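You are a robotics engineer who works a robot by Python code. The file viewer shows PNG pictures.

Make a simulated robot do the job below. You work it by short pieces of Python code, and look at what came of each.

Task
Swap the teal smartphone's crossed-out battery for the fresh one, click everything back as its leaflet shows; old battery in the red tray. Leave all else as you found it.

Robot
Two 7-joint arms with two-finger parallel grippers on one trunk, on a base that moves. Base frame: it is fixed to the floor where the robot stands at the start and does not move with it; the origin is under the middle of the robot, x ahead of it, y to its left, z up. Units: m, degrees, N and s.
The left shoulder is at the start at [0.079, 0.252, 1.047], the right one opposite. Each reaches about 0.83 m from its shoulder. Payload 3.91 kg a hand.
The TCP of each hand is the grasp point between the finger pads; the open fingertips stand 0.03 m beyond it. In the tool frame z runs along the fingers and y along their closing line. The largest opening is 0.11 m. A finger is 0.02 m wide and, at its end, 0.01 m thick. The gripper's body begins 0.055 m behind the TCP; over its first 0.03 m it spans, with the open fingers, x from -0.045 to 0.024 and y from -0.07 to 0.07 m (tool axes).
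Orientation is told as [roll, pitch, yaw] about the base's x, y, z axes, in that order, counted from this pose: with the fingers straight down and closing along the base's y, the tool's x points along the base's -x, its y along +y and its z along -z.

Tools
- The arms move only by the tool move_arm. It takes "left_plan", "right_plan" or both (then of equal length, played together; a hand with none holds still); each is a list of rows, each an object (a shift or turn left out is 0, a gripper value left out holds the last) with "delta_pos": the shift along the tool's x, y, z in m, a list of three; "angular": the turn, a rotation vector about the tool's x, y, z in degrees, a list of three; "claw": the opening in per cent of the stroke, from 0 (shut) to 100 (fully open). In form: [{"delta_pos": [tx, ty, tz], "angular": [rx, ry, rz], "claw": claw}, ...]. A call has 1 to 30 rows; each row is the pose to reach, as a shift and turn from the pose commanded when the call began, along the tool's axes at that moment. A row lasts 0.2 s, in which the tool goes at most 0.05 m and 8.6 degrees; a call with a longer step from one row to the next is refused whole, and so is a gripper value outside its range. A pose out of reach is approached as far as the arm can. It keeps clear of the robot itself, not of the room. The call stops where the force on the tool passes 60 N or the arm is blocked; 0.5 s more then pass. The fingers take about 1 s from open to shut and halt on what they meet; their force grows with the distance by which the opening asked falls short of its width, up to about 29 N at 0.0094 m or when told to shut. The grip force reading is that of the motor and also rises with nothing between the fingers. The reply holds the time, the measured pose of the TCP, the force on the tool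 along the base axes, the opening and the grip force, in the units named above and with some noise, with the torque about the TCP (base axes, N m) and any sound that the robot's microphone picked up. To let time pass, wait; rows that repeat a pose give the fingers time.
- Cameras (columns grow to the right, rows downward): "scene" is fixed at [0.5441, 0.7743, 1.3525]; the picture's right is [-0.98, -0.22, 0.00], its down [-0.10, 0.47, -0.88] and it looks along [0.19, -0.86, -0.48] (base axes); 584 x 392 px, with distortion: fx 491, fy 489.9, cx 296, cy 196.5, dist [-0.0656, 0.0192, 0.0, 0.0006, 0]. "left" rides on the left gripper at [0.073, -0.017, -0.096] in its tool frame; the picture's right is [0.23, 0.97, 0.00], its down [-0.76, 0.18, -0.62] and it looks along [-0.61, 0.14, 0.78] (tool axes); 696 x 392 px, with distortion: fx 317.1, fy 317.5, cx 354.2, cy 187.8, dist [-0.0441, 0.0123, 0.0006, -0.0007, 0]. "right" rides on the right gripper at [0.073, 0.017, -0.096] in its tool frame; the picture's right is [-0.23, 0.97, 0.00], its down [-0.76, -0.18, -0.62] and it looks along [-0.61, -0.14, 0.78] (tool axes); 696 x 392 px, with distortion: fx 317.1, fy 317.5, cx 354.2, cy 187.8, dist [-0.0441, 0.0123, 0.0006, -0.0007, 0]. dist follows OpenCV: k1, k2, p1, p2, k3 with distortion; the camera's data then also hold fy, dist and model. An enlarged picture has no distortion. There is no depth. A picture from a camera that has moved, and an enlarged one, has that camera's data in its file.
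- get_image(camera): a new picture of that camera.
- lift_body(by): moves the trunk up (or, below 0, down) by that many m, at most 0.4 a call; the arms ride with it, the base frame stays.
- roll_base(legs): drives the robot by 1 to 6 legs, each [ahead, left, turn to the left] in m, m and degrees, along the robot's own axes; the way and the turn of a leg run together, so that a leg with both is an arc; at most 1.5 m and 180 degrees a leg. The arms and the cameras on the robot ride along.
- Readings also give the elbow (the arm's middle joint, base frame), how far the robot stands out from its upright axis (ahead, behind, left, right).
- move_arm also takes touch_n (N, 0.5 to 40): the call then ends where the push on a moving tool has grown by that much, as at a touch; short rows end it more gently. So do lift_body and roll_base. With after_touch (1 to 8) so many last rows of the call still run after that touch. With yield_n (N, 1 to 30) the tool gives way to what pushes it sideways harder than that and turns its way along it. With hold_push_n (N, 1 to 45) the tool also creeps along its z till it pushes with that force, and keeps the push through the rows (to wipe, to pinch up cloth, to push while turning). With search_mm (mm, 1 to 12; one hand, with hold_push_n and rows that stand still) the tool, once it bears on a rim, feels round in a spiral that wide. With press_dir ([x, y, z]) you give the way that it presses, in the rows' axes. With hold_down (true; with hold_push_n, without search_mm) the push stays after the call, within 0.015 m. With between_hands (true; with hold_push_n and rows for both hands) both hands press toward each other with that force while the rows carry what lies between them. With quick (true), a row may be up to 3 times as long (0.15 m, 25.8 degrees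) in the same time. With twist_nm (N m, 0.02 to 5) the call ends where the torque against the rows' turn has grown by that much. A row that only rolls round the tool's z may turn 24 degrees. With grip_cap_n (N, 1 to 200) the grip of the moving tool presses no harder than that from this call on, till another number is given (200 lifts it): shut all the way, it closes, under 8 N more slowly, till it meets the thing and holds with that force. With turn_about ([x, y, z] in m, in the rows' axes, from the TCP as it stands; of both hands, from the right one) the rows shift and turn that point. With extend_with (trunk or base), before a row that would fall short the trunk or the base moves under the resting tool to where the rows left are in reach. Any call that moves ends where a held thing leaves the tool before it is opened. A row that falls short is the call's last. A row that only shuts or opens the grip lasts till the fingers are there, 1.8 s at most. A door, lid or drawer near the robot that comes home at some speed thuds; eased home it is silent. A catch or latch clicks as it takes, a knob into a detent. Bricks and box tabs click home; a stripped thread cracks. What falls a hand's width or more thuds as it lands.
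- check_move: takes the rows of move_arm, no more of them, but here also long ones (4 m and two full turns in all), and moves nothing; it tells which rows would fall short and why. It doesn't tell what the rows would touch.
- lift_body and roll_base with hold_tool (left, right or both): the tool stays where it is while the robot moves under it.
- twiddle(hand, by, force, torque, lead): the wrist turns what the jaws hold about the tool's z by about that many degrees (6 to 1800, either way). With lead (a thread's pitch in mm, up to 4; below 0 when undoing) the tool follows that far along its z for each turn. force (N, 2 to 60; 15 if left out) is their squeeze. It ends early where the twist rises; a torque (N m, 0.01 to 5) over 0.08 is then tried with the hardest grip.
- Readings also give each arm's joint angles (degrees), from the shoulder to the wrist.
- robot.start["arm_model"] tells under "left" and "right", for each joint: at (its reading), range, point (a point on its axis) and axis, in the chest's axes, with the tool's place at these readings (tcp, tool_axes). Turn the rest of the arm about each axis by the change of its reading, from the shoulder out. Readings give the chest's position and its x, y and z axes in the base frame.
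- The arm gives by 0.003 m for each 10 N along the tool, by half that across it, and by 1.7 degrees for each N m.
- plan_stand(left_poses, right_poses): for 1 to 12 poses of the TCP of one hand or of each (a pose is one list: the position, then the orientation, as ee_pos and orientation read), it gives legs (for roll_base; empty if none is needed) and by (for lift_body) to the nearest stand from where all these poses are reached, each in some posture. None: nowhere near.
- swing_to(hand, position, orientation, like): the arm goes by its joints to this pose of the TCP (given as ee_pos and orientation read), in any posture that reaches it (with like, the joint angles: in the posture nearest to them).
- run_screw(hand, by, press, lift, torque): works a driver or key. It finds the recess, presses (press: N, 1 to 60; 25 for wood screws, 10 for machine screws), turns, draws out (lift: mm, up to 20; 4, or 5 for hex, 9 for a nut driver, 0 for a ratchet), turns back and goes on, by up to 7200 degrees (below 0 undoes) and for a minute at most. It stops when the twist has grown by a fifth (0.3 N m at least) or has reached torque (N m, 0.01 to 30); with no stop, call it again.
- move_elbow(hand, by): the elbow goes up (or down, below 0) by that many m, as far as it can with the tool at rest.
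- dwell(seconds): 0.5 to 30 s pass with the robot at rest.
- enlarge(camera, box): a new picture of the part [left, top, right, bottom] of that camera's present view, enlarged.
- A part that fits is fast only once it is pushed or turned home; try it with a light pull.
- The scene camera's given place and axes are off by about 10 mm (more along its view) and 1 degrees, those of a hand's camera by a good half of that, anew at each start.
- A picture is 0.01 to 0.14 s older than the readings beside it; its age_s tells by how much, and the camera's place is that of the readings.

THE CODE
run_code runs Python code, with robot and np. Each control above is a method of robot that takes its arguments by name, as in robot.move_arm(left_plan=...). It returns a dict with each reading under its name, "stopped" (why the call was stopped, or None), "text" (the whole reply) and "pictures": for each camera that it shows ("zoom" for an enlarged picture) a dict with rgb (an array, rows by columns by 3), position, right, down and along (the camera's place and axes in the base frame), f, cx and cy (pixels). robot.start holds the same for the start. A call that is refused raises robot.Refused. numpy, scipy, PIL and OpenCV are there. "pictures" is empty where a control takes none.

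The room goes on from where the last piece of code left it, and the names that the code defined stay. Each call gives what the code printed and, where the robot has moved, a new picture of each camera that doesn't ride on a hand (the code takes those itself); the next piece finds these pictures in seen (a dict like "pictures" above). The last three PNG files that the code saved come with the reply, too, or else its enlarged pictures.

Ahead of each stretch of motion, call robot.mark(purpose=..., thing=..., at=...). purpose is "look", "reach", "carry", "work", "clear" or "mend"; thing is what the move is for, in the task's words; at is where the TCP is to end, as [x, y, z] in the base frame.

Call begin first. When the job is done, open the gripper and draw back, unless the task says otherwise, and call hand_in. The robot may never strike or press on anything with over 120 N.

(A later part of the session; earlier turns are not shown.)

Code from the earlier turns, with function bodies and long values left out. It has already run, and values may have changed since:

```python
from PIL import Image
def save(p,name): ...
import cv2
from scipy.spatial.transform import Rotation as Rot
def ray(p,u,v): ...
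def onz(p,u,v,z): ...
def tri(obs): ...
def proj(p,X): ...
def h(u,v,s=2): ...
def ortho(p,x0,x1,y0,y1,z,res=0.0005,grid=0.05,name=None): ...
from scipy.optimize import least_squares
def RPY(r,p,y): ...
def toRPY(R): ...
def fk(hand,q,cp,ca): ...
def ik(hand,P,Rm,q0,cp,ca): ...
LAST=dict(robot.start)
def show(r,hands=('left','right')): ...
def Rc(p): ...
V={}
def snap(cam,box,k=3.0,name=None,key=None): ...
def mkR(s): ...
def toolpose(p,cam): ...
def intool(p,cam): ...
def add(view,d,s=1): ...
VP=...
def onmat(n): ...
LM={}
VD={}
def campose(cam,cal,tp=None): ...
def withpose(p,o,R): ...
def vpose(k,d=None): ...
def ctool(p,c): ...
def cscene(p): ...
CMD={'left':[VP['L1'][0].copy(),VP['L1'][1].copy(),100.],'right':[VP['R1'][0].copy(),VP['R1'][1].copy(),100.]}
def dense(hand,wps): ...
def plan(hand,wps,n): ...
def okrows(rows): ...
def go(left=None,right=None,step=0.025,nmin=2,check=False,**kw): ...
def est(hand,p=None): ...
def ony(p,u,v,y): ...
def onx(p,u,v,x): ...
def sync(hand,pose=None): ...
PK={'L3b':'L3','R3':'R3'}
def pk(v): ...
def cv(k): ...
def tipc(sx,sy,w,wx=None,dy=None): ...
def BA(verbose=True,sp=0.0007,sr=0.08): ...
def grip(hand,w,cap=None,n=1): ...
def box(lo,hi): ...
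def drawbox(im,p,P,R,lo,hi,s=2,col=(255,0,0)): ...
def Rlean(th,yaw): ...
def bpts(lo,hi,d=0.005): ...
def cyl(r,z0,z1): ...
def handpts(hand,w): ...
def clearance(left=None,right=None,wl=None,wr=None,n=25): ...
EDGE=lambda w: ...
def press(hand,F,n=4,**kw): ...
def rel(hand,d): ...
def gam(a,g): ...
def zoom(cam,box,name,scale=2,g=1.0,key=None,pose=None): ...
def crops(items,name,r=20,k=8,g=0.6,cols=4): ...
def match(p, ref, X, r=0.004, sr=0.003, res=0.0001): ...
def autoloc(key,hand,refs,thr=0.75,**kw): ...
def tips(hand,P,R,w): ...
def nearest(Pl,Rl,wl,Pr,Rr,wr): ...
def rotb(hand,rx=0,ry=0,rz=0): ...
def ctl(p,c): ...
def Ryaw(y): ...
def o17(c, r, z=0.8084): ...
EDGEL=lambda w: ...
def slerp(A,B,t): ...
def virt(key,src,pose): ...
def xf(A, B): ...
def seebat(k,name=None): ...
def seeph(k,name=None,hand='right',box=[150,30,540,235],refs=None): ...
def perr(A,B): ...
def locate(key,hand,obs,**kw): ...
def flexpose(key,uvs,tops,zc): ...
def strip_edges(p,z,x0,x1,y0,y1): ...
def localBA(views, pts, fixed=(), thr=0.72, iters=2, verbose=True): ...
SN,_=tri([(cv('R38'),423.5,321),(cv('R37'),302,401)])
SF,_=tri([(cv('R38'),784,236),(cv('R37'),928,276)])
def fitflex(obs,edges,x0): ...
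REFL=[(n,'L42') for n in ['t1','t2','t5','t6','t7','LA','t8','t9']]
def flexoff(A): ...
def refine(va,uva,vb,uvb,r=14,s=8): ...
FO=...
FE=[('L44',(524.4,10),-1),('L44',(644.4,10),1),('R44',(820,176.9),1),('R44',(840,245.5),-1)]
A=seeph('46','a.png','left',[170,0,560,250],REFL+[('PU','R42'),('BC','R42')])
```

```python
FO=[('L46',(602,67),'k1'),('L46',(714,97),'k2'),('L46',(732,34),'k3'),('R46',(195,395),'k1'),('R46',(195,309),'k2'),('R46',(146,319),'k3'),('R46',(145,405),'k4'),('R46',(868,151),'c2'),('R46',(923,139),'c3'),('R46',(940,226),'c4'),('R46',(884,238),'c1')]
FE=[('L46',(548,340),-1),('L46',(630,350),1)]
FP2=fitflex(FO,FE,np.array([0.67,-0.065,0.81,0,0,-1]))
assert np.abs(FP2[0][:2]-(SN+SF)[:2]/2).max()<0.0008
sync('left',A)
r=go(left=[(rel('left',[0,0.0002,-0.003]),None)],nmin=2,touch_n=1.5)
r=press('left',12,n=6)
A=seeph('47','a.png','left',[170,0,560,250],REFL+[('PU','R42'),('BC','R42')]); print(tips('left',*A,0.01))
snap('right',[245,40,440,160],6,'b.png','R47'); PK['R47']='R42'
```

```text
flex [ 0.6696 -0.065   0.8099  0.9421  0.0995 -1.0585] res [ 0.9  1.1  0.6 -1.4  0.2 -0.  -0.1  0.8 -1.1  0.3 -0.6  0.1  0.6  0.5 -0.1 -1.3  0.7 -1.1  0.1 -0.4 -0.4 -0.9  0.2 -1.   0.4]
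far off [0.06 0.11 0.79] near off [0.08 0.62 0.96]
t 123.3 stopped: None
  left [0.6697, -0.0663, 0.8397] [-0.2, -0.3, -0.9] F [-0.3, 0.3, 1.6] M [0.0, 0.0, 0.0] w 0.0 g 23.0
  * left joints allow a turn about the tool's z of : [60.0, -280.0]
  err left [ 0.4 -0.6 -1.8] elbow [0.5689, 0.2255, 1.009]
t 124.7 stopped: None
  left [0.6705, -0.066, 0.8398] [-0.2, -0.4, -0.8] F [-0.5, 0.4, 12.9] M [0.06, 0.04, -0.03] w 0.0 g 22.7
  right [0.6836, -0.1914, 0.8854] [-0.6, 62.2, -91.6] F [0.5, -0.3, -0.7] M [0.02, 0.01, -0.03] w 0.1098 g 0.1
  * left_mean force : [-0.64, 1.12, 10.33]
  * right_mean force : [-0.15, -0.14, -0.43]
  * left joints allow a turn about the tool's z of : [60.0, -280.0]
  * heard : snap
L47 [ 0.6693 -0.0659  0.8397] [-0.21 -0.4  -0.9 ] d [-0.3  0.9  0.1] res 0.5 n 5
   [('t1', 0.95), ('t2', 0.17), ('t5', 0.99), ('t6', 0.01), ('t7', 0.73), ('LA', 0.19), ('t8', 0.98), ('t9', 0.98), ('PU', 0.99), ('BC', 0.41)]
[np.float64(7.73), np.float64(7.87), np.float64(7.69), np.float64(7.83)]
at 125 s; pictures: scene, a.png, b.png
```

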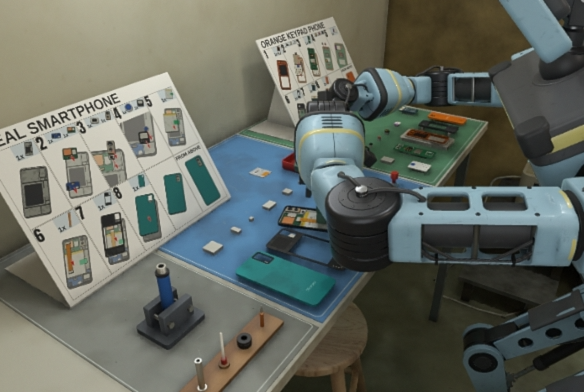

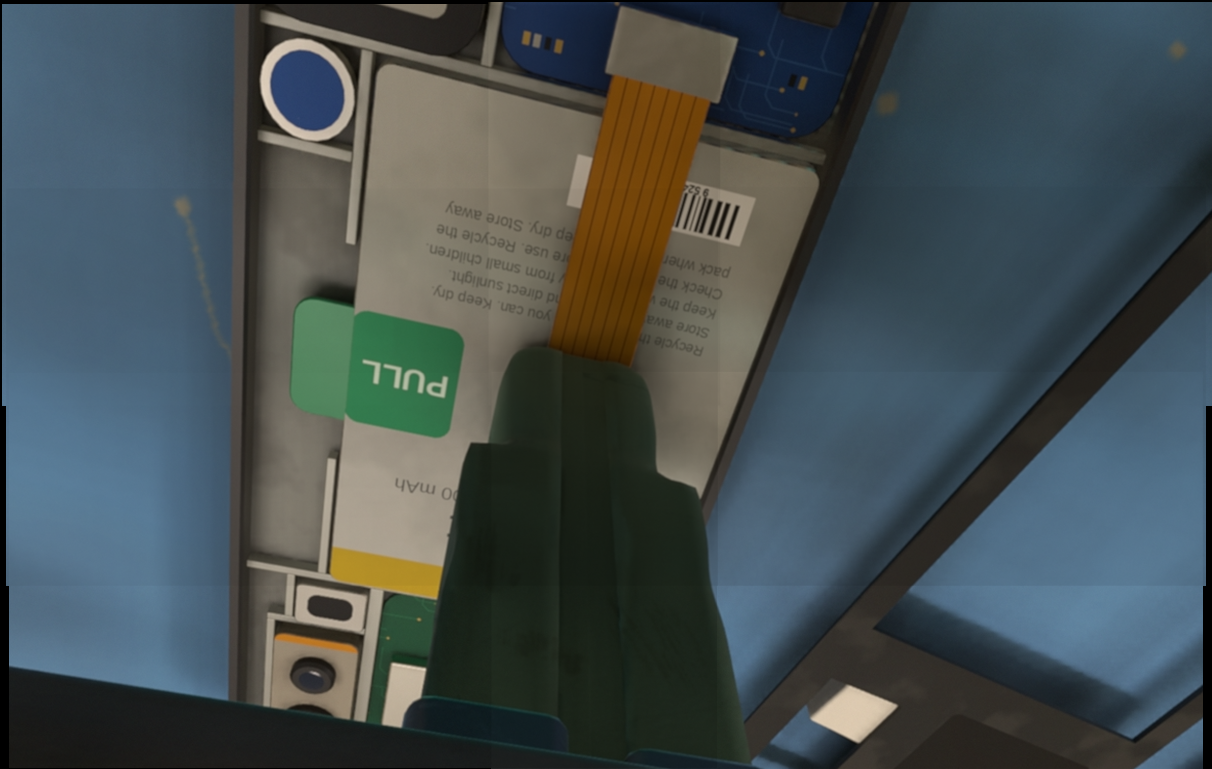

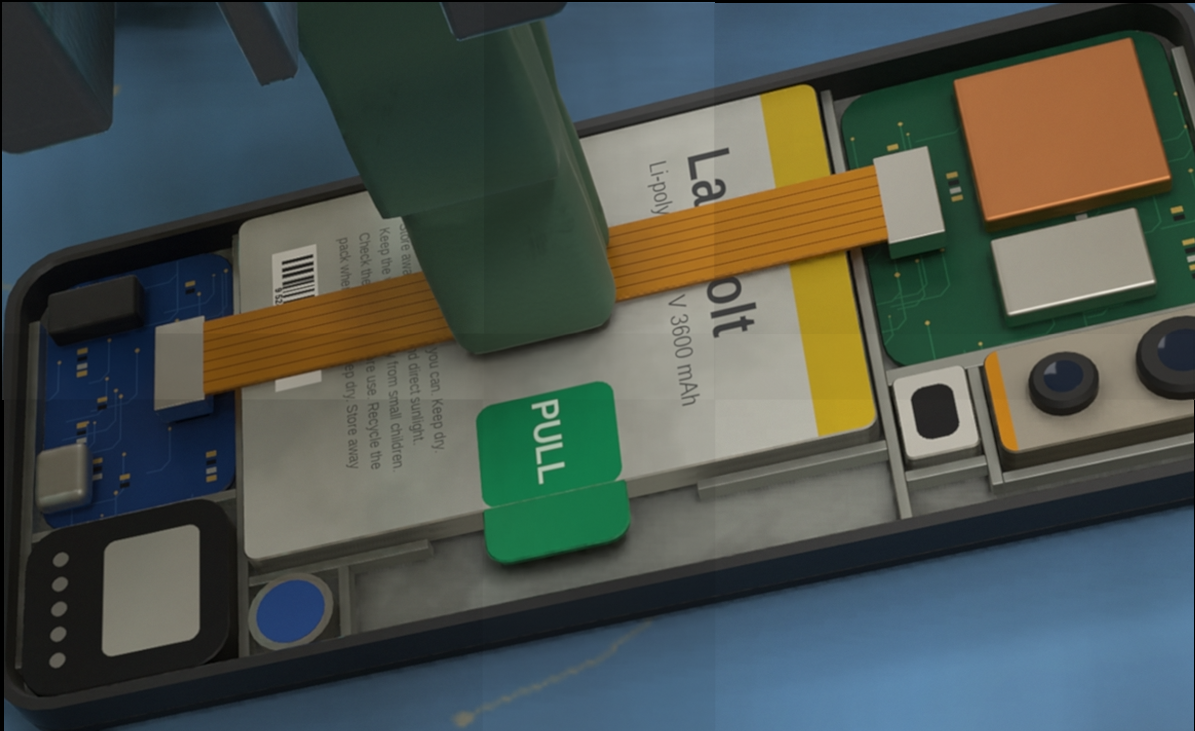

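```python
PK.pop('R47'); VP['R47']=est('right',V['R47'])
REFR=[(n,'R42') for n in ['t1','t5','t6','t7','U1','U2','PU']]
autoloc('R47','right',REFR)
it=[('L47',(605,72),'k1'),('L47',(720,103),'k2'),('L47',(739,38),'k3'),('R47',(205,399),'k1'),('R47',(204,316),'k2'),('R47',(155,326),'k3'),('R47',(155,409),'k4'),('R47',(873,158),'c2'),('R47',(928,146),'c3'),('R47',(945,232),'c4'),('R47',(889,244),'c1')]
crops(it,'a.png')
fitflex(it,[('L47',(552,340),-1),('L47',(635,350),1)],np.array([0.67,-0.065,0.81,0,0,-1]))
zoom('scene',[272,196,322,229],'b.png',g=0.7,key='S47');
```

```text
R47 [ 0.6832 -0.1917  0.8856] [ -0.53  62.18 -91.52] d [-0.7 -0.5 -0. ] res 0.0 n 6
   [('t1', 0.95), ('t5', 0.99), ('t6', 0.96), ('t7', 0.67), ('U1', 0.99), ('U2', 0.94), ('PU', 1.0)]
flex [ 0.6695 -0.0647  0.8087  0.3138 -0.0989 -1.157 ] res [ 0.3  1.6  0.9 -1.5  0.1 -0.5  0.7 -0.1 -0.   0.4 -0.9  0.5  0.2 -0.2  1.  -1.4  0.9 -1.4  0.2 -0.9 -0.4 -1.1  0.2 -1.7  1.7]
far off [-0.09  0.26 -0.22] near off [-0.08  0.94 -0.39]
at 125 s; pictures: a.png, b.png
```

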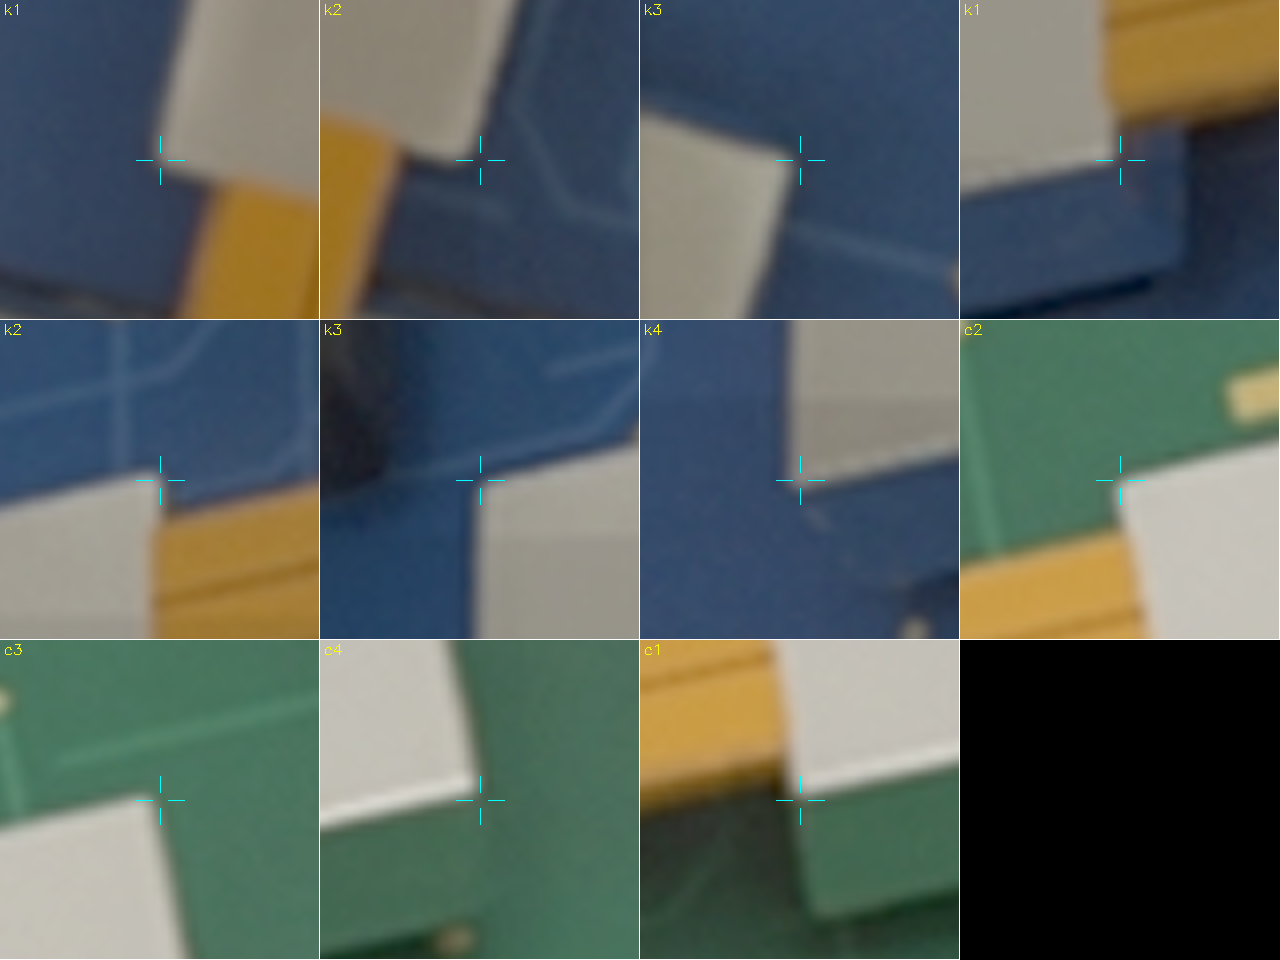

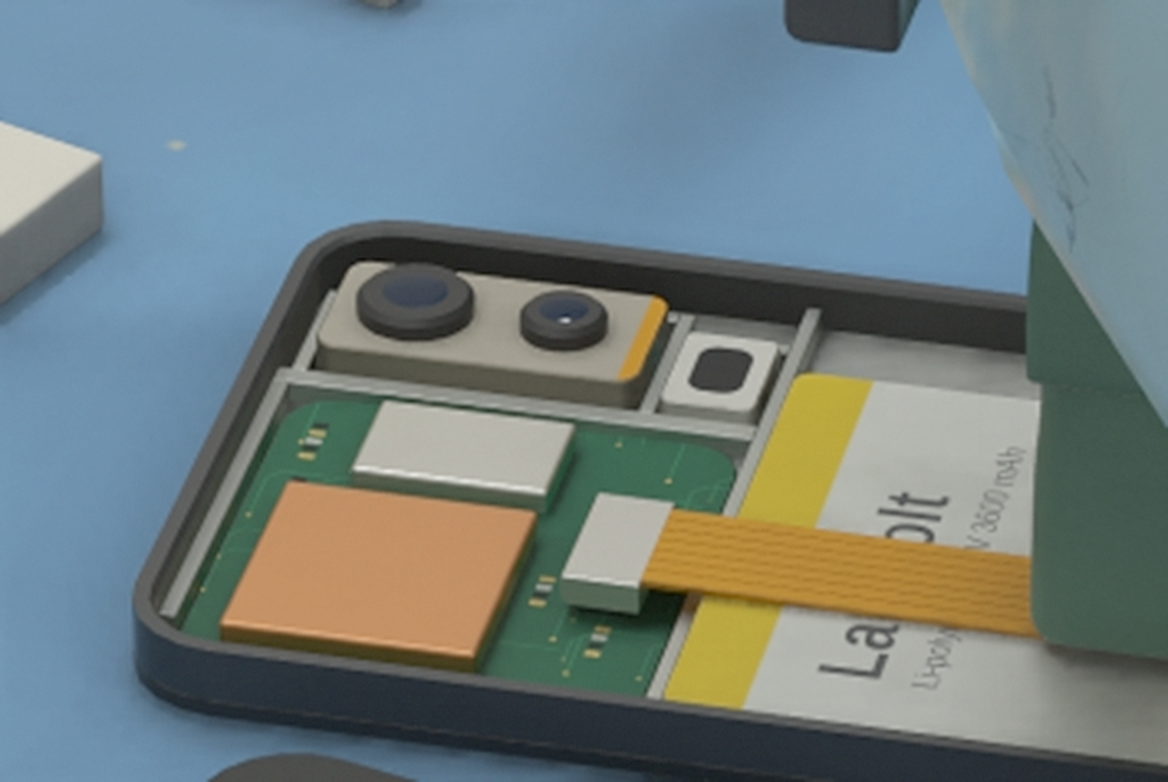

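```python
p=snap('scene',[140,130,380,330],4,'a.png','S48')
Image.fromarray(gam(V['LM']['rgb'],0.7)).save('b.png')
p=snap('left',[0,0,696,392],2,'c.png','L48')
print(V['LM']['rgb'].shape, [ (k,VP[k][0].round(4),toRPY(VP[k][1])) for k in ['L14','L15','L16','L17','LM','L18'] if k in VP])
print([(k,np.round(VD[k],4)) for k in ['L14','L15','L16','L17','LM','L18'] if k in VD])
print(LAST)
```

```text
': 0.0, 'left_finger_force': 22.7, 'left_joint angles': [115.3, 7.6, -82.9, 85.0, -98.7, 95.0, -104.4], 'left_elbow': [0.57, 0.2257, 1.0033], 'right_ee_pos': [0.6836, -0.1914, 0.8854], 'right_orientation': [-0.6, 62.2, -91.6], 'right_contact_force': [0.5, -0.3, -0.7], 'right_moment': [0.02, 0.01, -0.03], 'right_width': 0.1098, 'right_finger_force': 0.1, 'right_joint angles': [95.7, 54.1, -65.4, 100.8, -53.9, 55.2, -61.2], 'right_elbow': [0.437, -0.5485, 0.9557], 'trunk travel left (down, up)': [-0.308, 0.206], 'robot x, y, heading': [0.161, -0.04, -0.1], 'stands out': [0.595, 0.315, 0.329, 0.582], 'chest position': [0.2216, -0.0405, 1.058], 'chest axes': [[0.8375, -0.0001, -0.5465], [0.0, 1.0, -0.0001], [0.5465, 0.0001, 0.8375]], 'pictures': {'scene': {'position': array([0.5441, 0.7743, 1.3525]), 'right': array([-0.9764, -0.216 ,  0.    ]), 'down': array([-0.104 ,  0.47  , -0.8765]), 'along': array([ 0.1893, -0.8558, -0.4814]), 'f': 491.0, 'cx': 296.0, 'cy': 196.5, 'fy': 489.9, 'dist': array([-0.0656,  0.0192,  0.    ,  0.0006,  0.    ]), 'model': 'radial', 'age_s': 0.109, 'rgb': array([[[164, 161, 136],
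        [165, 161, 136],
        [165, 160, 136],
        ...,
        [133, 126, 105],
        [131, 125, 103],
        [131, 124, 103]],

       [[165, 160, 136],
        [165, 160, 135],
        [166, 161, 136],
        ...,
        [134, 127, 106],
        [132, 126, 104],
        [133, 126, 105]],

       [[164, 159, 135],
        [164, 158, 134],
        [166, 161, 136],
        ...,
        [123, 115,  93],
        [125, 117,  96],
        [128, 120, 100]],

       ...,

       [[163, 160, 140],
        [162, 160, 139],
        [163, 161, 142],
        ...,
        [ 52,  53,  38],
        [ 51,  52,  36],
        [ 53,  53,  37]],

       [[163, 160, 140],
        [163, 160, 140],
        [164, 161, 141],
        ...,
        [ 53,  53,  38],
        [ 52,  52,  37],
        [ 52,  53,  36]],

       [[163, 159, 141],
        [164, 160, 142],
        [164, 160, 141],
        ...,
        [ 54,  53,  38],
        [ 53,  54,  38],
        [ 51,  53,  37]]], shape=(392, 584, 3), dtype=uint8)}, 'right': {'position': array([ 0.2602, -0.1326,  1.1227]), 'right': array([ 0.2262,  0.9741, -0.0021]), 'down': array([ 0.7626, -0.1758,  0.6225]), 'along': array([ 0.606 , -0.1424, -0.7826]), 'f': 317.1, 'cx': 354.2, 'cy': 187.8, 'fy': 317.5, 'dist': array([-0.0441,  0.0123,  0.0006, -0.0007,  0.    ]), 'model': 'radial', 'age_s': 0.019, 'rgb': array([[[ 48,  47,  32],
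        [ 48,  48,  33],
        [ 47,  46,  31],
        ...,
        [ 54,  52,  36],
        [ 54,  51,  36],
        [ 54,  51,  36]],

       [[ 48,  48,  33],
        [ 48,  47,  32],
        [ 46,  46,  31],
        ...,
        [ 54,  52,  36],
        [ 53,  50,  35],
        [ 53,  50,  35]],

       [[ 46,  45,  31],
        [ 45,  44,  30],
        [ 45,  44,  30],
        ...,
        [ 55,  52,  36],
        [ 53,  49,  34],
        [ 52,  48,  34]],

       ...,

       [[249, 238, 215],
        [238, 228, 205],
        [236, 226, 202],
        ...,
        [ 88, 106, 109],
        [ 89, 107, 110],
        [ 92, 110, 113]],

       [[246, 236, 213],
        [235, 224, 201],
        [235, 225, 201],
        ...,
        [ 87, 105, 108],
        [ 87, 105, 108],
        [ 89, 108, 111]],

       [[243, 233, 211],
        [230, 219, 196],
        [224, 213, 189],
        ...,
        [ 85, 102, 106],
        [ 86, 104, 108],
        [ 86, 105, 108]]], shape=(392, 696, 3), dtype=uint8)}, 'left': {'position': array([0.2765, 0.0907, 1.0445]), 'right': array([-0.2282,  0.9736,  0.0002]), 'down': array([0.7614, 0.1783, 0.6233]), 'along': array([ 0.6068,  0.1425, -0.782 ]), 'f': 317.1, 'cx': 354.2, 'cy': 187.8, 'fy': 317.5, 'dist': array([-0.0441,  0.0123,  0.0006, -0.0007,  0.    ]), 'model': 'radial', 'age_s': 0.045, 'rgb': array([[[ 96,  89,  60],
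        [ 95,  87,  59],
        [ 96,  86,  59],
        ...,
        [113, 101,  69],
        [115, 102,  71],
        [116, 103,  71]],

       [[ 95,  88,  60],
        [ 96,  89,  60],
        [ 96,  88,  60],
        ...,
        [113, 100,  69],
        [114, 101,  70],
        [116, 103,  71]],

       [[ 95,  87,  59],
        [ 95,  87,  59],
        [ 95,  86,  59],
        ...,
        [114, 101,  70],
        [114, 101,  70],
        [116, 103,  72]],

       ...,

       [[ 87,  99,  93],
        [ 85,  98,  91],
        [ 84,  98,  92],
        ...,
        [255, 255, 253],
        [254, 255, 253],
        [255, 255, 255]],

       [[ 84,  97,  92],
        [ 85,  98,  92],
        [ 85,  98,  92],
        ...,
        [255, 255, 252],
        [255, 255, 254],
        [254, 255, 255]],

       [[ 83,  98,  93],
        [ 85,  98,  93],
        [ 85,  98,  92],
        ...,
        [255, 255, 251],
        [255, 255, 253],
        [255, 255, 254]]], shape=(392, 696, 3), dtype=uint8)}}, 'arm_model': {'left': {'at': [112.01, 27.81, -59.75, 131.49, -80.59, 115.16, -76.85], 'range': [[-66.0, 170.0], [-23.0, 147.0], [-147.0, 147.0], [2.0, 144.0], [-164.0, 164.0], [-115.0, 115.0], [-172.0, 172.0]], 'point': [[0.02, 0.182, 0.0], [0.02, 0.252, 0.0], [0.1019, 0.2986, 0.0331], [0.2985, 0.3844, 0.1288], [0.2808, 0.293, 0.1725], [0.1962, 0.1089, 0.2234], [0.2263, 0.1089, 0.1773]], 'axis': [[0.0, -1.0, 0.0], [-0.3747, 0.0, 0.9272], [-0.8201, -0.4666, -0.3314], [0.5416, -0.4456, -0.7128], [0.4048, 0.8814, -0.2435], [0.8154, -0.2274, 0.5324], [-0.5467, 0.0, 0.8373]], 'slides': [False, False, False, False, False, False, False], 'tcp': [0.3001, 0.1089, 0.0643], 'tool_axes': [[-0.8373, -0.0001, -0.5467], [-0.0001, 1.0, -0.0001], [0.5467, 0.0, -0.8373]]}, 'right': {'at': [125.25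, 34.81, -55.29, 130.71, -63.43, 115.16, -77.52], 'range': [[-66.0, 170.0], [-23.0, 147.0], [-147.0, 147.0], [2.0, 144.0], [-164.0, 164.0], [-115.0, 115.0], [-172.0, 172.0]], 'point': [[0.02, -0.182, 0.0], [0.02, -0.252, 0.0], [0.0869, -0.309, 0.0473], [0.2448, -0.4217, 0.1798], [0.2222, -0.3346, 0.2294], [0.1394, -0.15, 0.2814], [0.1695, -0.15, 0.2353]], 'axis': [[0.0, -1.0, 0.0], [0.5772, 0.0, -0.8166], [0.6705, -0.5708, 0.4739], [-0.7399, -0.4676, 0.4836], [-0.396, 0.8839, 0.2487], [-0.8174, -0.2158, -0.5342], [0.5472, -0.0004, -0.837]], 'slides': [False, False, False, False, False, False, False], 'tcp': [0.2434, -0.15, 0.1223], 'tool_axes': [[-0.837, 0.0002, -0.5472], [0.0004, 1.0, -0.0002], [0.5472, -0.0004, -0.837]]}}, "left joints allow a turn about the tool's z of": [60.0, -280.0], 'left_mean force': [-0.64, 1.12, 10.33], 'right_mean force': [-0.15, -0.14, -0.43], "right joints allow a turn about the tool's z of": [280.0, -120.0], 'stopped in row 8 (right hand)': "the force on the tool changed by as much as was asked; the commanded pose now lies on the row's line, as far along as the tool got", 'right_still pressing with': 15, 'heard': 'snap', 'stopped in row 4 (left hand)': "the force on the tool changed by as much as was asked; the commanded pose now lies on the row's line, as far along as the tool got", 'stopped in row 4 (right hand)': "the force on the tool changed by as much as was asked; the commanded pose now lies on the row's line, as far along as the tool got", 'stopped in row 7 (left hand)': 'the held thing left the tool; the commanded pose is now the measured one', 'stopped in row 5 (left hand)': "the force on the tool changed by as much as was asked; the commanded pose now lies on the row's line, as far along as the tool got", 'stopped in row 5 (right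 hand)': "the force on the tool changed by as much as was asked; the commanded pose now lies on the row's line, as far along as the tool got", 'left_still pressing with': 20, 'stopped in row 3 (right hand)': "the force on the tool changed by as much as was asked; the commanded pose now lies on the row's line, as far along as the tool got", 'stopped in row 1 (left hand)': "the force on the tool changed by as much as was asked; the commanded pose now lies on the row's line, as far along as the tool got"}
at 125 s; pictures: a.png, b.png, c.png
```

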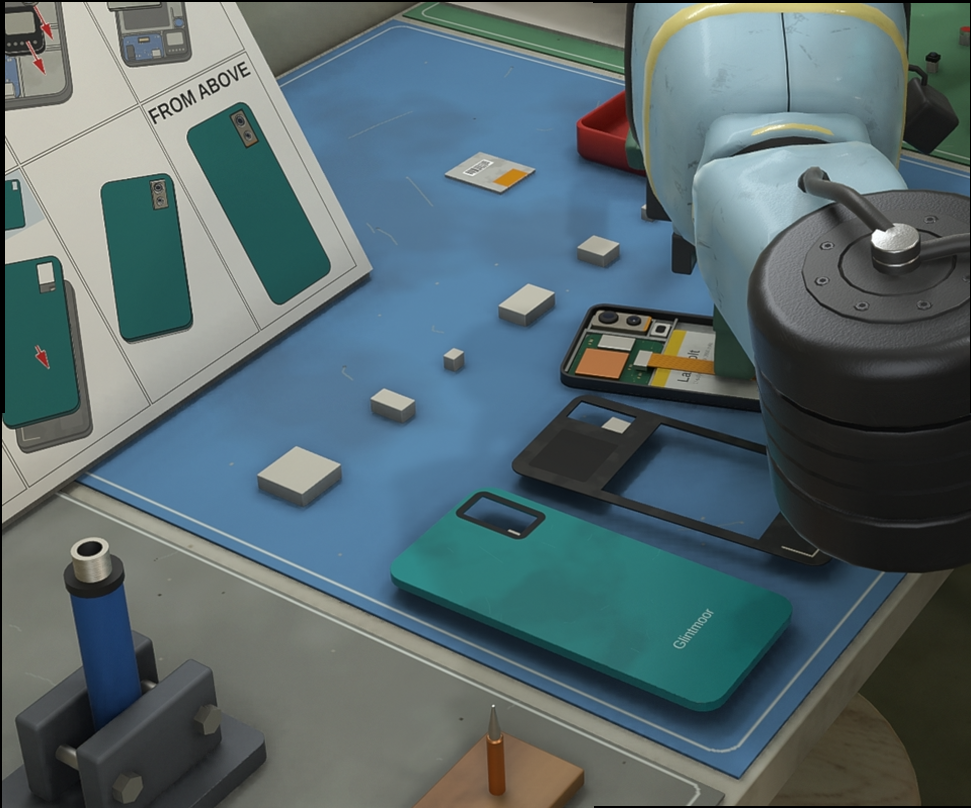

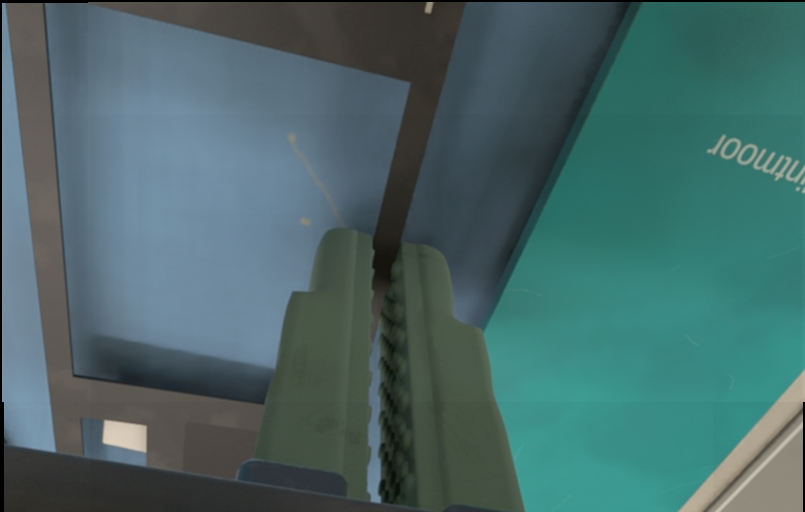

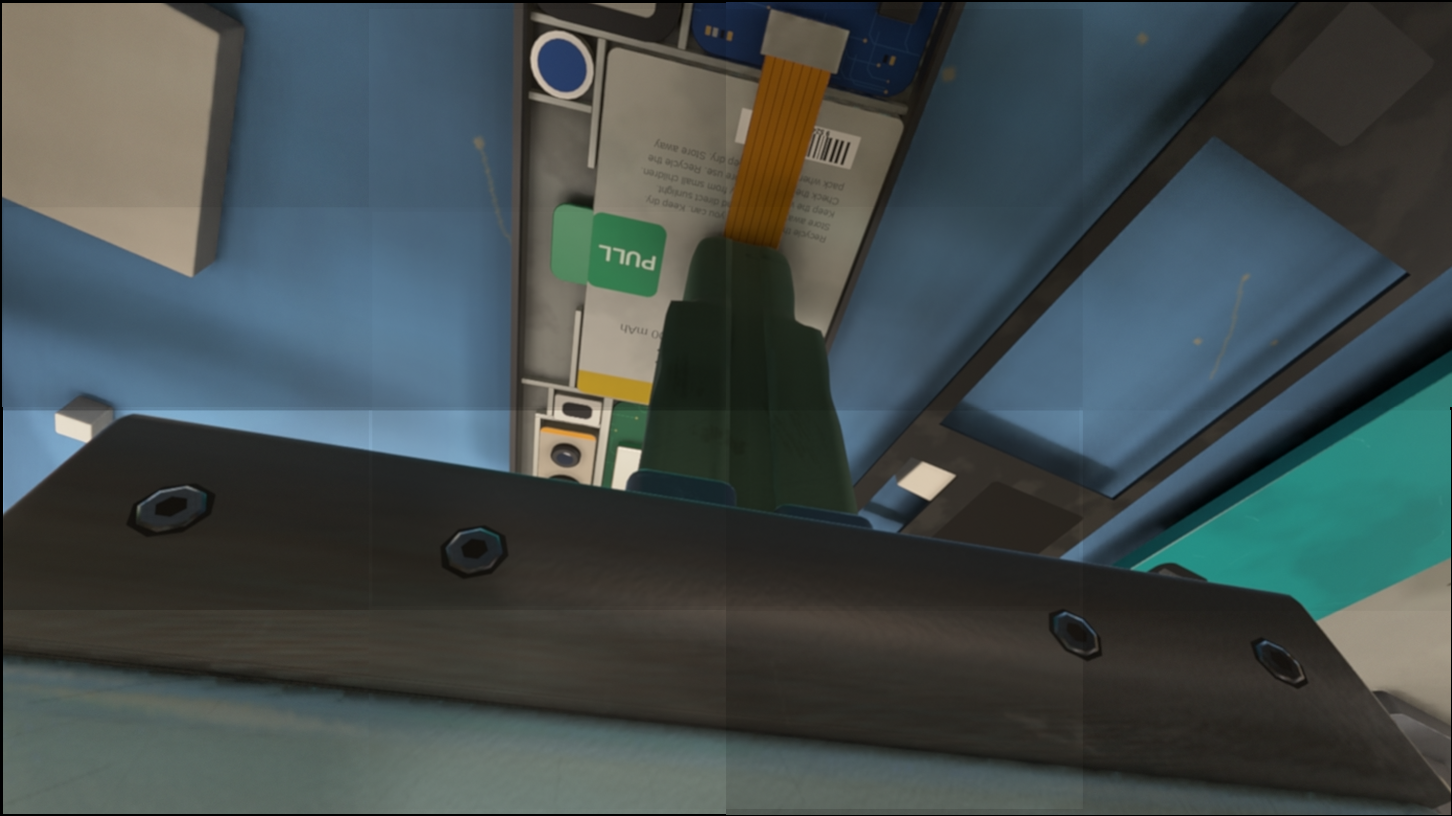

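```python
for k in [k for k in LAST if k.startswith('stopped in') or 'still pressing' in k or k in ('pictures','arm_model','heard')]: LAST.pop(k)
REFL2=[(n,'L47') for n in ['t1','t5','t7','t8','t9','PU','U2','U3']]
print([(k,VP[k][0].round(4),np.round(VD.get(k,np.zeros(6)),4)) for k in ['L46','L47','LM'] if k in VP])
out=seeph('48',None,'left',[170,0,696,270],REFL+[('PU','R42')])
p=cv('L48'); print(p['rgb'].shape)
# mid frame model in its own axes (from its home place)
cH=np.mean([LM[m] for m in ('m1','m2','m3','m4')],0)
ex=(LM['m3']+LM['m4']-LM['m1']-LM['m2']); ex[2]=0; ex/=np.linalg.norm(ex); ey=np.array([-ex[1],ex[0],0]); yawH=np.degrees(np.arctan2(ex[1],ex[0]))
MW=np.array([[(LM[m]-cH)@ex,(LM[m]-cH)@ey,0] for m in ('m1','m2','m3','m4')]); print(cH,yawH,(MW*1000).round(2))
def place2(c,yaw,X):
    a=np.radians(yaw); Rz=np.array([[np.cos(a),-np.sin(a),0],[np.sin(a),np.cos(a),0],[0,0,1]]); return c+X@Rz.T
c0=(LM['n1']+LM['n2'])/2-place2(np.zeros(3),-15.0,np.array([0.04,0,0]))
Xs=place2(c0,-15.0,MW); print(c0)
crops([(p,proj(p,X),str(i)) for i,X in enumerate(Xs)],'a.png',r=20,k=8)
print([proj(p,X).round(1) for X in Xs])
```

```text
[('L46', array([ 0.6704, -0.0666,  0.8445]), array([-0.0002,  0.0002, -0.0008, -0.001 ,  0.0007,  0.    ])), ('L47', array([ 0.6696, -0.0668,  0.8395]), array([-0.    ,  0.0001, -0.0009, -0.0003,  0.0009,  0.0001]))]
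L48 [ 0.6693 -0.0659  0.8396] [-0.21 -0.4  -0.91] d [-0.3  0.9  0.1] res 0.5 n 5
   [('t1', 0.95), ('t2', 0.19), ('t5', 0.99), ('t6', -0.02), ('t7', 0.71), ('LA', 0.21), ('t8', 0.98), ('t9', 0.98), ('PU', 0.99)]
(844, 1641, 3)
[ 0.67   -0.0765  0.8104] -1.1075025802618614 [[-39.9  -30.89   0.  ]
 [-39.97  30.89   0.  ]
 [ 39.91  30.86   0.  ]
 [ 39.96 -30.86   0.  ]]
[0.6665 0.0327 0.8116]
[array([1273.5,  207.6]), array([1570. ,  412.9]), array([1129.9,  750.3]), array([867.7, 637.1])]
at 125 s; pictures: a.png
```

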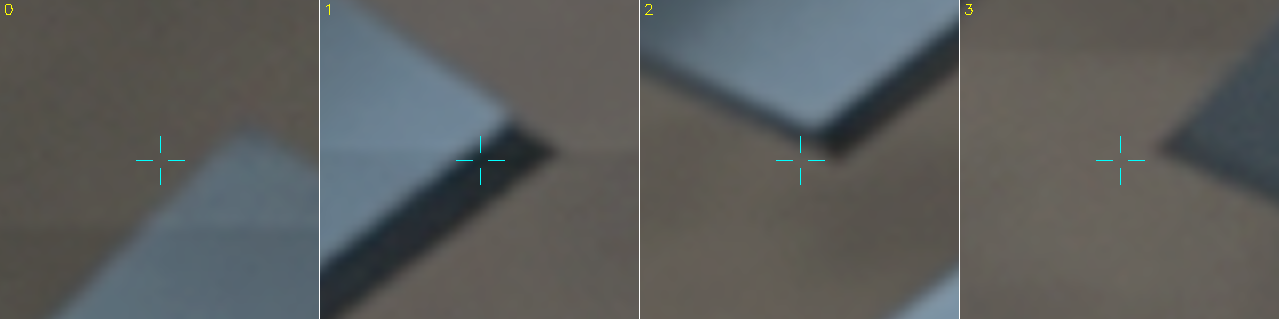

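```python
uvs=[proj(p,X)+np.array(d)/8 for X,d in zip(Xs,[(85,-35),(78,-8),(38,-2),(40,-12)])]
def fitmid(obs,c,yaw,sz=0.0005,st=0.3,model=None,verbose=True):
    M=MW if model is None else model
    def pose(q): return c+q[:3],Rot.from_euler('xyz',[q[3],q[4],yaw+q[5]],degrees=True).as_matrix()
    def res(q):
        C,Rm=pose(q); out=[[q[2]/sz,q[3]/st,q[4]/st]]
        for pp,i,uv in obs: out.append((proj(pp,C+Rm@M[i])-uv)/pp['f']/np.hypot(0.0005,0.7/pp['f']))
        return np.concatenate(out)
    so=least_squares(res,np.zeros(6),x_scale=[.001]*3+[1]*3); C,Rm=pose(so.x)
    if verbose: print('centre',C.round(4),'rpy',np.round([so.x[3],so.x[4],yaw+so.x[5]],2),'res',so.fun[3:].round(1))
    return C,Rm
Cm,Rm=fitmid([(p,i,uv) for i,uv in enumerate(uvs)],c0,-15.0)
print([onz(p,*uv,0.8116).round(4) for uv in uvs])
yawM=np.degrees(np.arctan2(Rm[1,0],Rm[0,0]))
GM=np.array([*(Cm+Rm@np.array([0.007,0,0]))[:2],0.8116-0.0024+0.03]); RM=RPY(0,0,yawM); print(GM,yawM)
Pm=np.array(LAST['left_ee_pos']); print(Pm,CMD['left'][0],LAST['left_contact_force'])
print(robot.check_move(left_plan=[{'delta_pos':[0,0,0]}])['text'])
```

```text
centre [0.6658 0.0332 0.812 ] rpy [  0.07  -0.02 -15.19] res [ 0.1  0.3 -0.2 -0.2  0.1  0.1 -0.1 -0.3]
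[array([0.6193, 0.0141, 0.8116]), array([0.6355, 0.0741, 0.8116]), array([0.7128, 0.053 , 0.8116]), array([ 0.6966, -0.0068,  0.8116])]
[0.6726 0.0314 0.8392] -15.1927414812938
[ 0.6705 -0.066   0.8398] [ 0.6693 -0.0657  0.8415] [-0.5, 0.4, 12.9]
every row is in reach
at 125 s; pictures: scene
```

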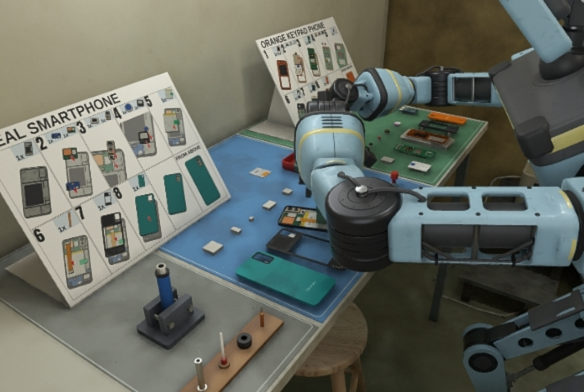

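```python
CMD['left'][0]=np.array([0.6693,-0.0657,0.8397-0.0068])
robot.mark(purpose='reach',thing='mid frame',at=[float(a) for a in GM])
P0=CMD['left'][0]
W=[(np.array([0.6693,-0.0657,0.848]),None,0.001),(np.array([0.670,-0.048,0.862]),slerp(CMD['left'][1],RM,0.25),0.02),(GM+[0,-0.012,0.021],slerp(CMD['left'][1],RM,0.95),0.084),(GM+[0,0,0.008],RM,0.084)]
clearance(left=W)
r=go(left=W,step=0.014)
p=snap('left',[130,0,600,250],3,'a.png','L49'); VP['L49']=est('left',p); print(VP['L49'][0],toRPY(VP['L49'][1]))
```

```text
gap mm [ 40  41  43  45  49  55  61  66  71  75  80  85  90  95 100 106 108 111 114 117 121 125 128 131 134] 
low L 0.8028 low R 0.8621
t 126.9 stopped: None
  left [0.6721, 0.0308, 0.8483] [0.3, 0.1, -14.9] F [-0.5, -0.1, 0.0] M [0.03, 0.05, -0.01] w 0.084 g 0.0
  * left joints allow a turn about the tool's z of : [50.0, -300.0]
  err left [-0.5 -0.6  1.1] elbow [0.5548, 0.3132, 1.0083]
[0.6726 0.0308 0.848 ] [  0.2885   0.1017 -14.9459]
at 127 s; pictures: scene, a.png
```

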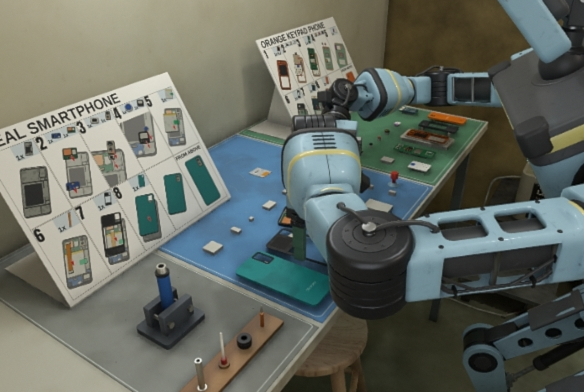

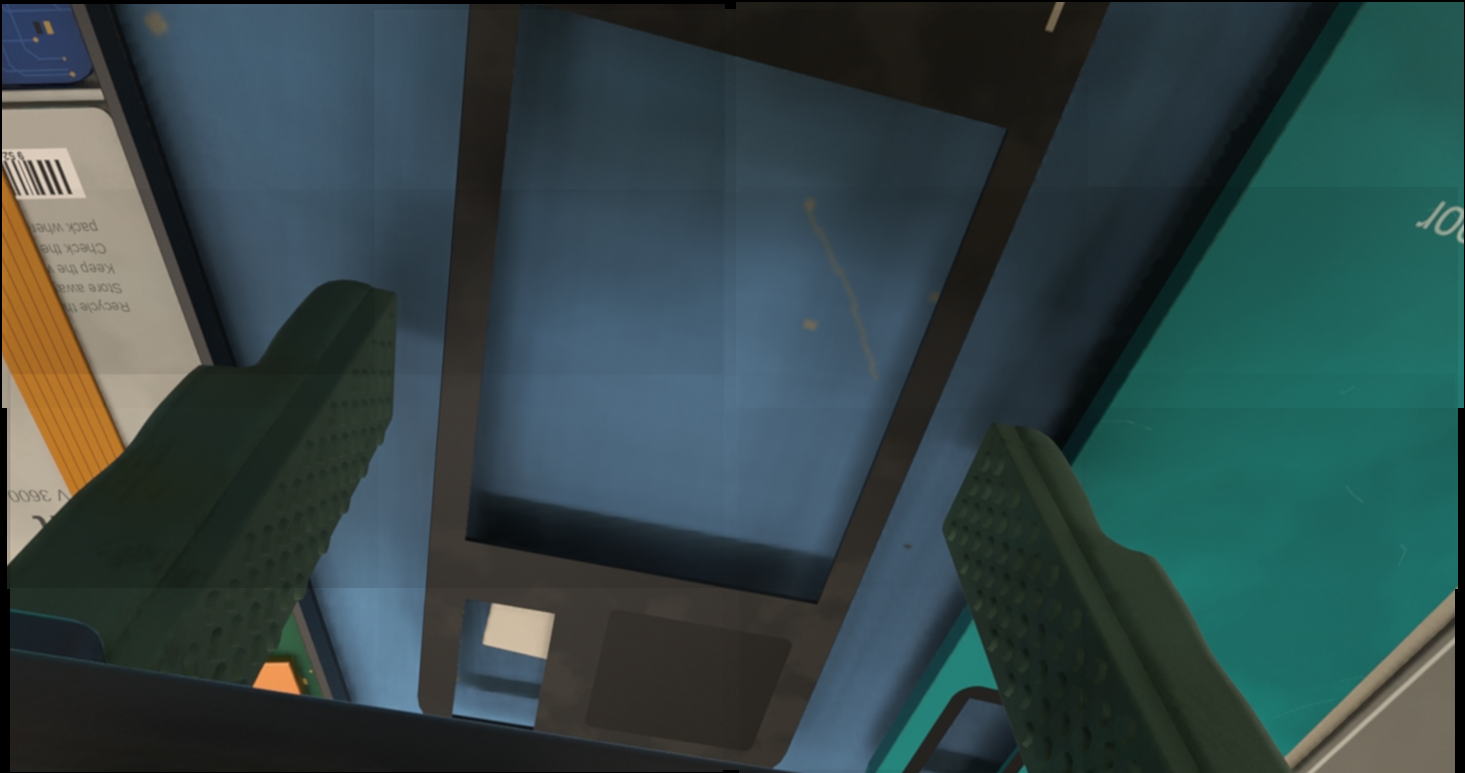

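```python
p=cv('L49')
uv49=[(1,(1007,128)),(2,(817,604)),(3,(465,541))]
crops([(p,uv,str(i)) for i,uv in uv49]+[(p,proj(p,LM[n]),n) for n in ('s6','d5','d6','n4','d4')],'a.png',r=16,k=8)
C49,R49=fitmid([(p,i,np.array(uv,float)) for i,uv in uv49],c0,-15.0,sz=0.002)
print(VP['L49'][1].T@(C49-VP['L49'][0]))
q=snap('right',[245,40,440,160],6,'b.png','R49')
```

```text
centre [0.6663 0.0321 0.8123] rpy [  0.02  -0.02 -14.85] res [ 0.   0.  -0.1 -0.1  0.   0. ]
[ 0.0063 -0.0006  0.0357]
at 127 s; pictures: a.png, b.png
```

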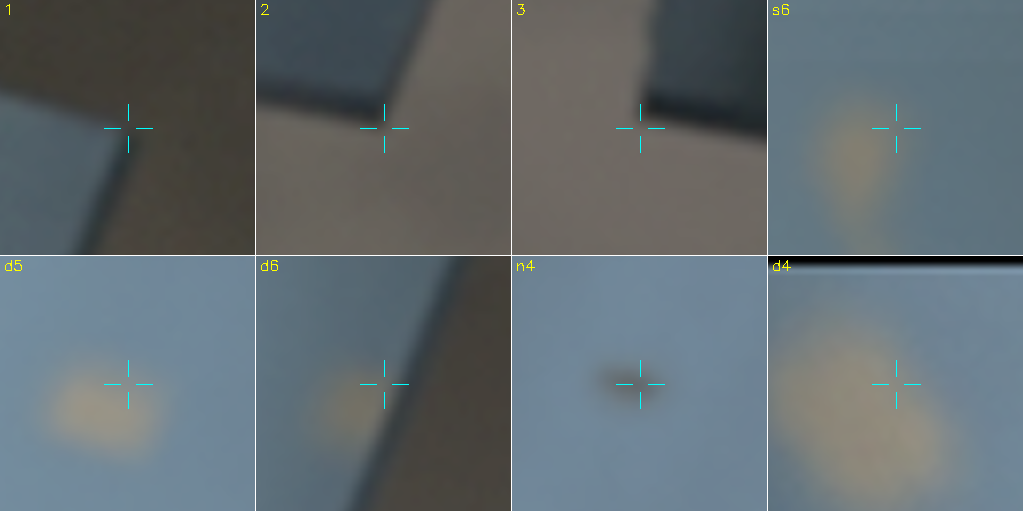

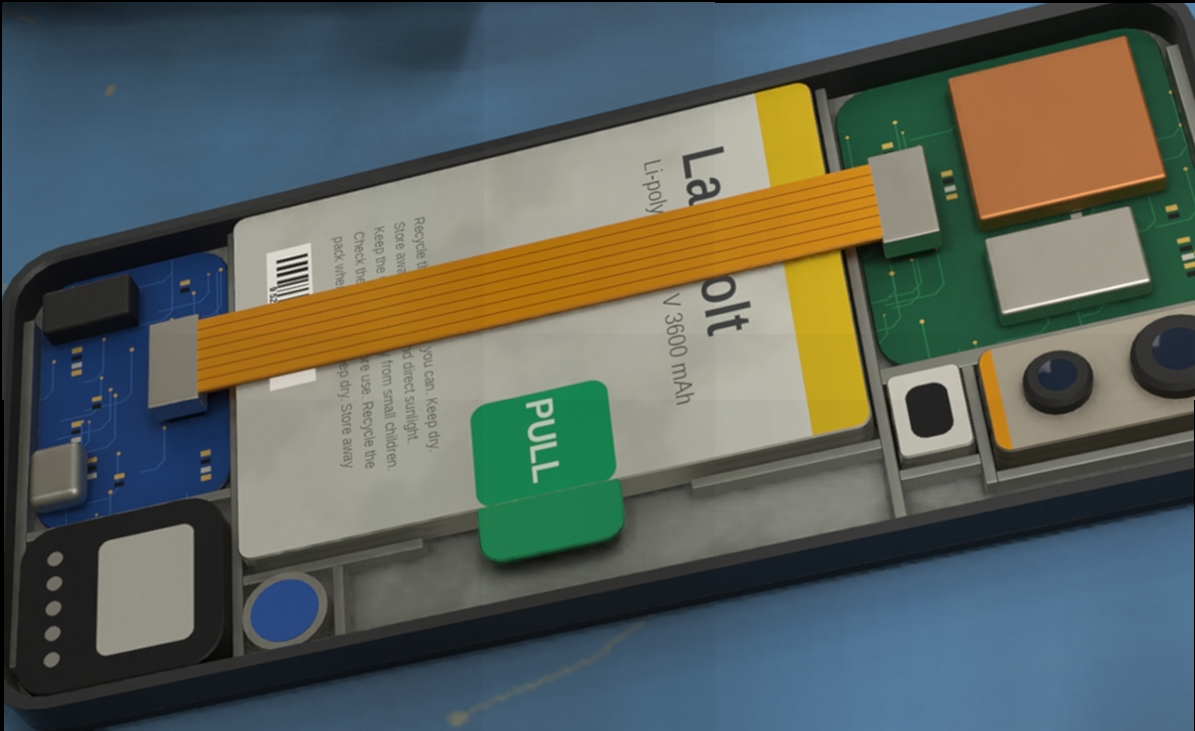

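```python
VP['R49']=est('right',V['R49']); autoloc('R49','right',REFR,sr=0.2)
T=[]
for k in ['L18','L19','L20','R18','L48','R49']:
    try:
        im=ortho(cv(k),0.595,0.76,-0.095,-0.036,0.8091,0.0002,0.02); im=gam(im,0.7).copy(); cv2.putText(im,k,(100,40),0,0.8,(255,0,0),2); T.append(im)
    except Exception as e: print(k,e)
Image.fromarray(np.hstack(T)).save('a.png')
print([(k,k in VD) for k in ['L18','L19','L20','R18']])
```

```text
R49 [ 0.684  -0.1914  0.8849] [ -0.7   62.17 -91.63] d [-0.2 -0.8  0.2] res 0.1 n 6
   [('t1', 0.94), ('t5', 1.0), ('t6', 0.92), ('t7', 0.53), ('U1', 0.99), ('U2', 0.98), ('PU', 1.0)]
[('L18', True), ('L19', True), ('L20', True), ('R18', False)]
at 127 s; pictures: a.png
```

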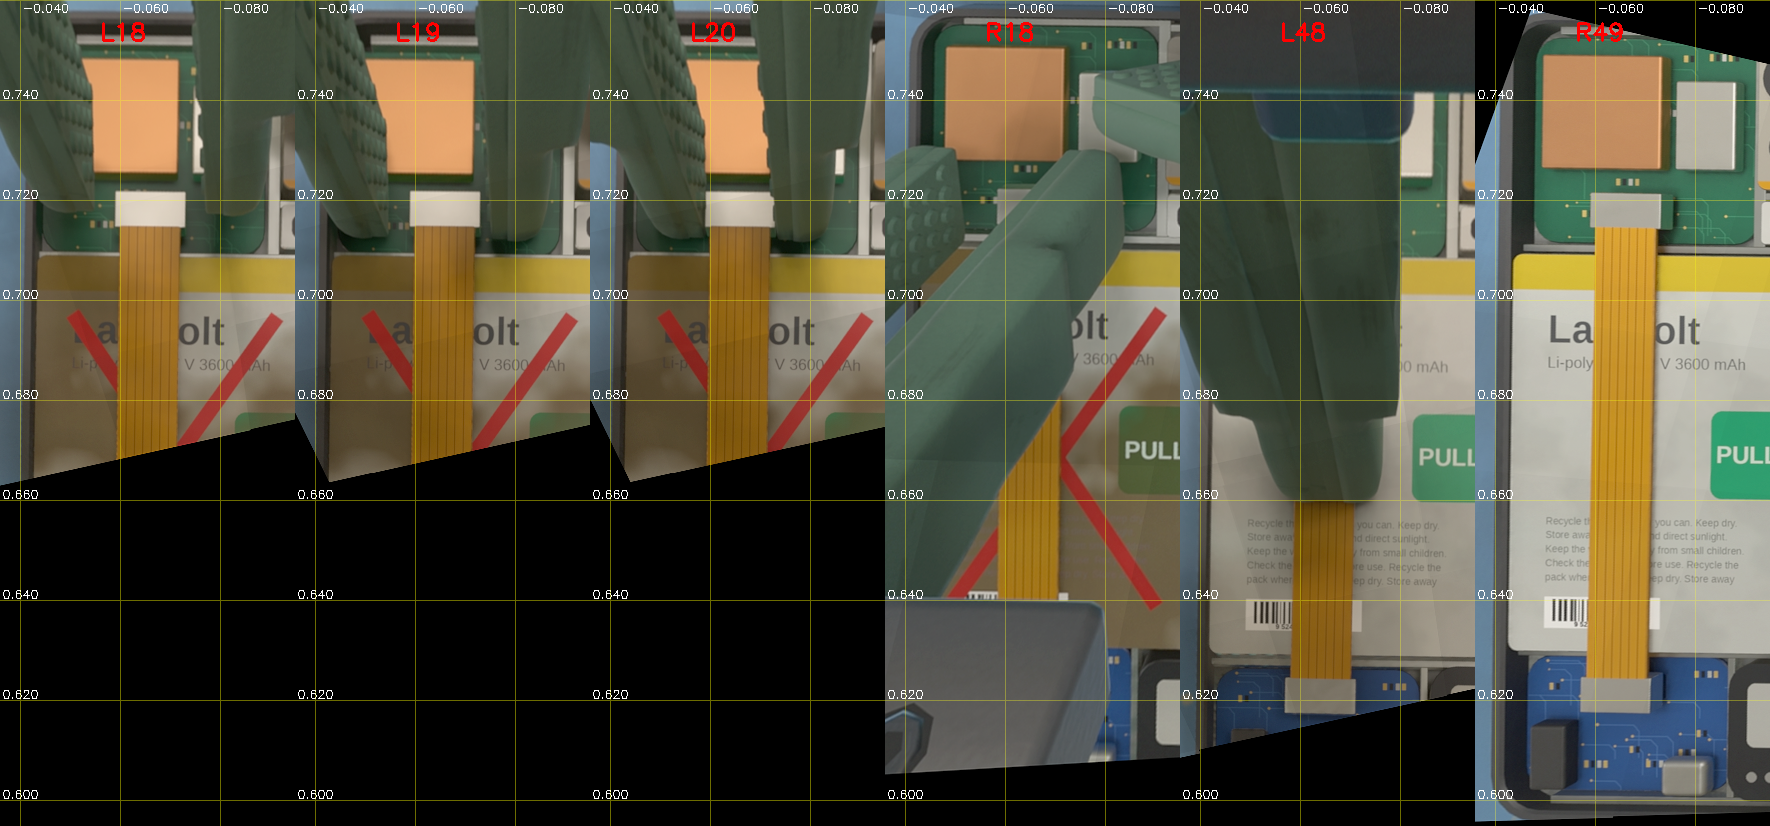

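```python
sync('left',VP['L49'])
RM=RPY(0,0,-14.95); GM=np.array([*(C49+R49@np.array([0.0068,0,0]))[:2],0.8395])
r=go(left=[(GM,RM,0.080)],step=0.004,nmin=3,touch_n=3)
p=snap('left',[130,0,600,250],3,'a.png','L50'); VP['L50']=est('left',p); print(VP['L50'][0],toRPY(VP['L50'][1]))
p=cv('L50')
ob=[]
for i in (1,2,3):
    uv,sc,Y=match(p,cv('L49'),C49+R49@MW[i],r=0.003); ob.append((p,i,uv)); print(i,uv,sc)
C50,R50=fitmid(ob,c0,-15.0,sz=0.002); print(VP['L50'][1].T@(C50-VP['L50'][0]))
crops([(p,uv,str(i)) for _,i,uv in ob],'b.png',r=16,k=8)
```

```text
t 127.9 stopped: None
  left [0.6743, 0.0301, 0.8366] [-0.2, 0.0, -15.0] F [0.5, -1.2, -0.7] M [-0.03, -0.02, 0.0] w 0.0808 g 0.0
  * left joints allow a turn about the tool's z of : [50.0, -300.0]
  err left [ 1.4 -0.2 -2.9] elbow [0.5529, 0.3142, 1.0034]
[0.6743 0.0304 0.8376] [ -0.2045  -0.0351 -14.9904]
1 [1041.4903  133.7807] 0.9922967553138733
2 [830.6176 632.7948] 0.9920400977134705
3 [460.2942 566.0937] 0.9964174628257751
centre [0.6665 0.0327 0.8113] rpy [ -0.     0.01 -14.9 ] res [ 0.  -0.  -0.1  0.   0.1  0. ]
[0.0081 0.0003 0.0263]
at 128 s; pictures: scene, a.png, b.png
```

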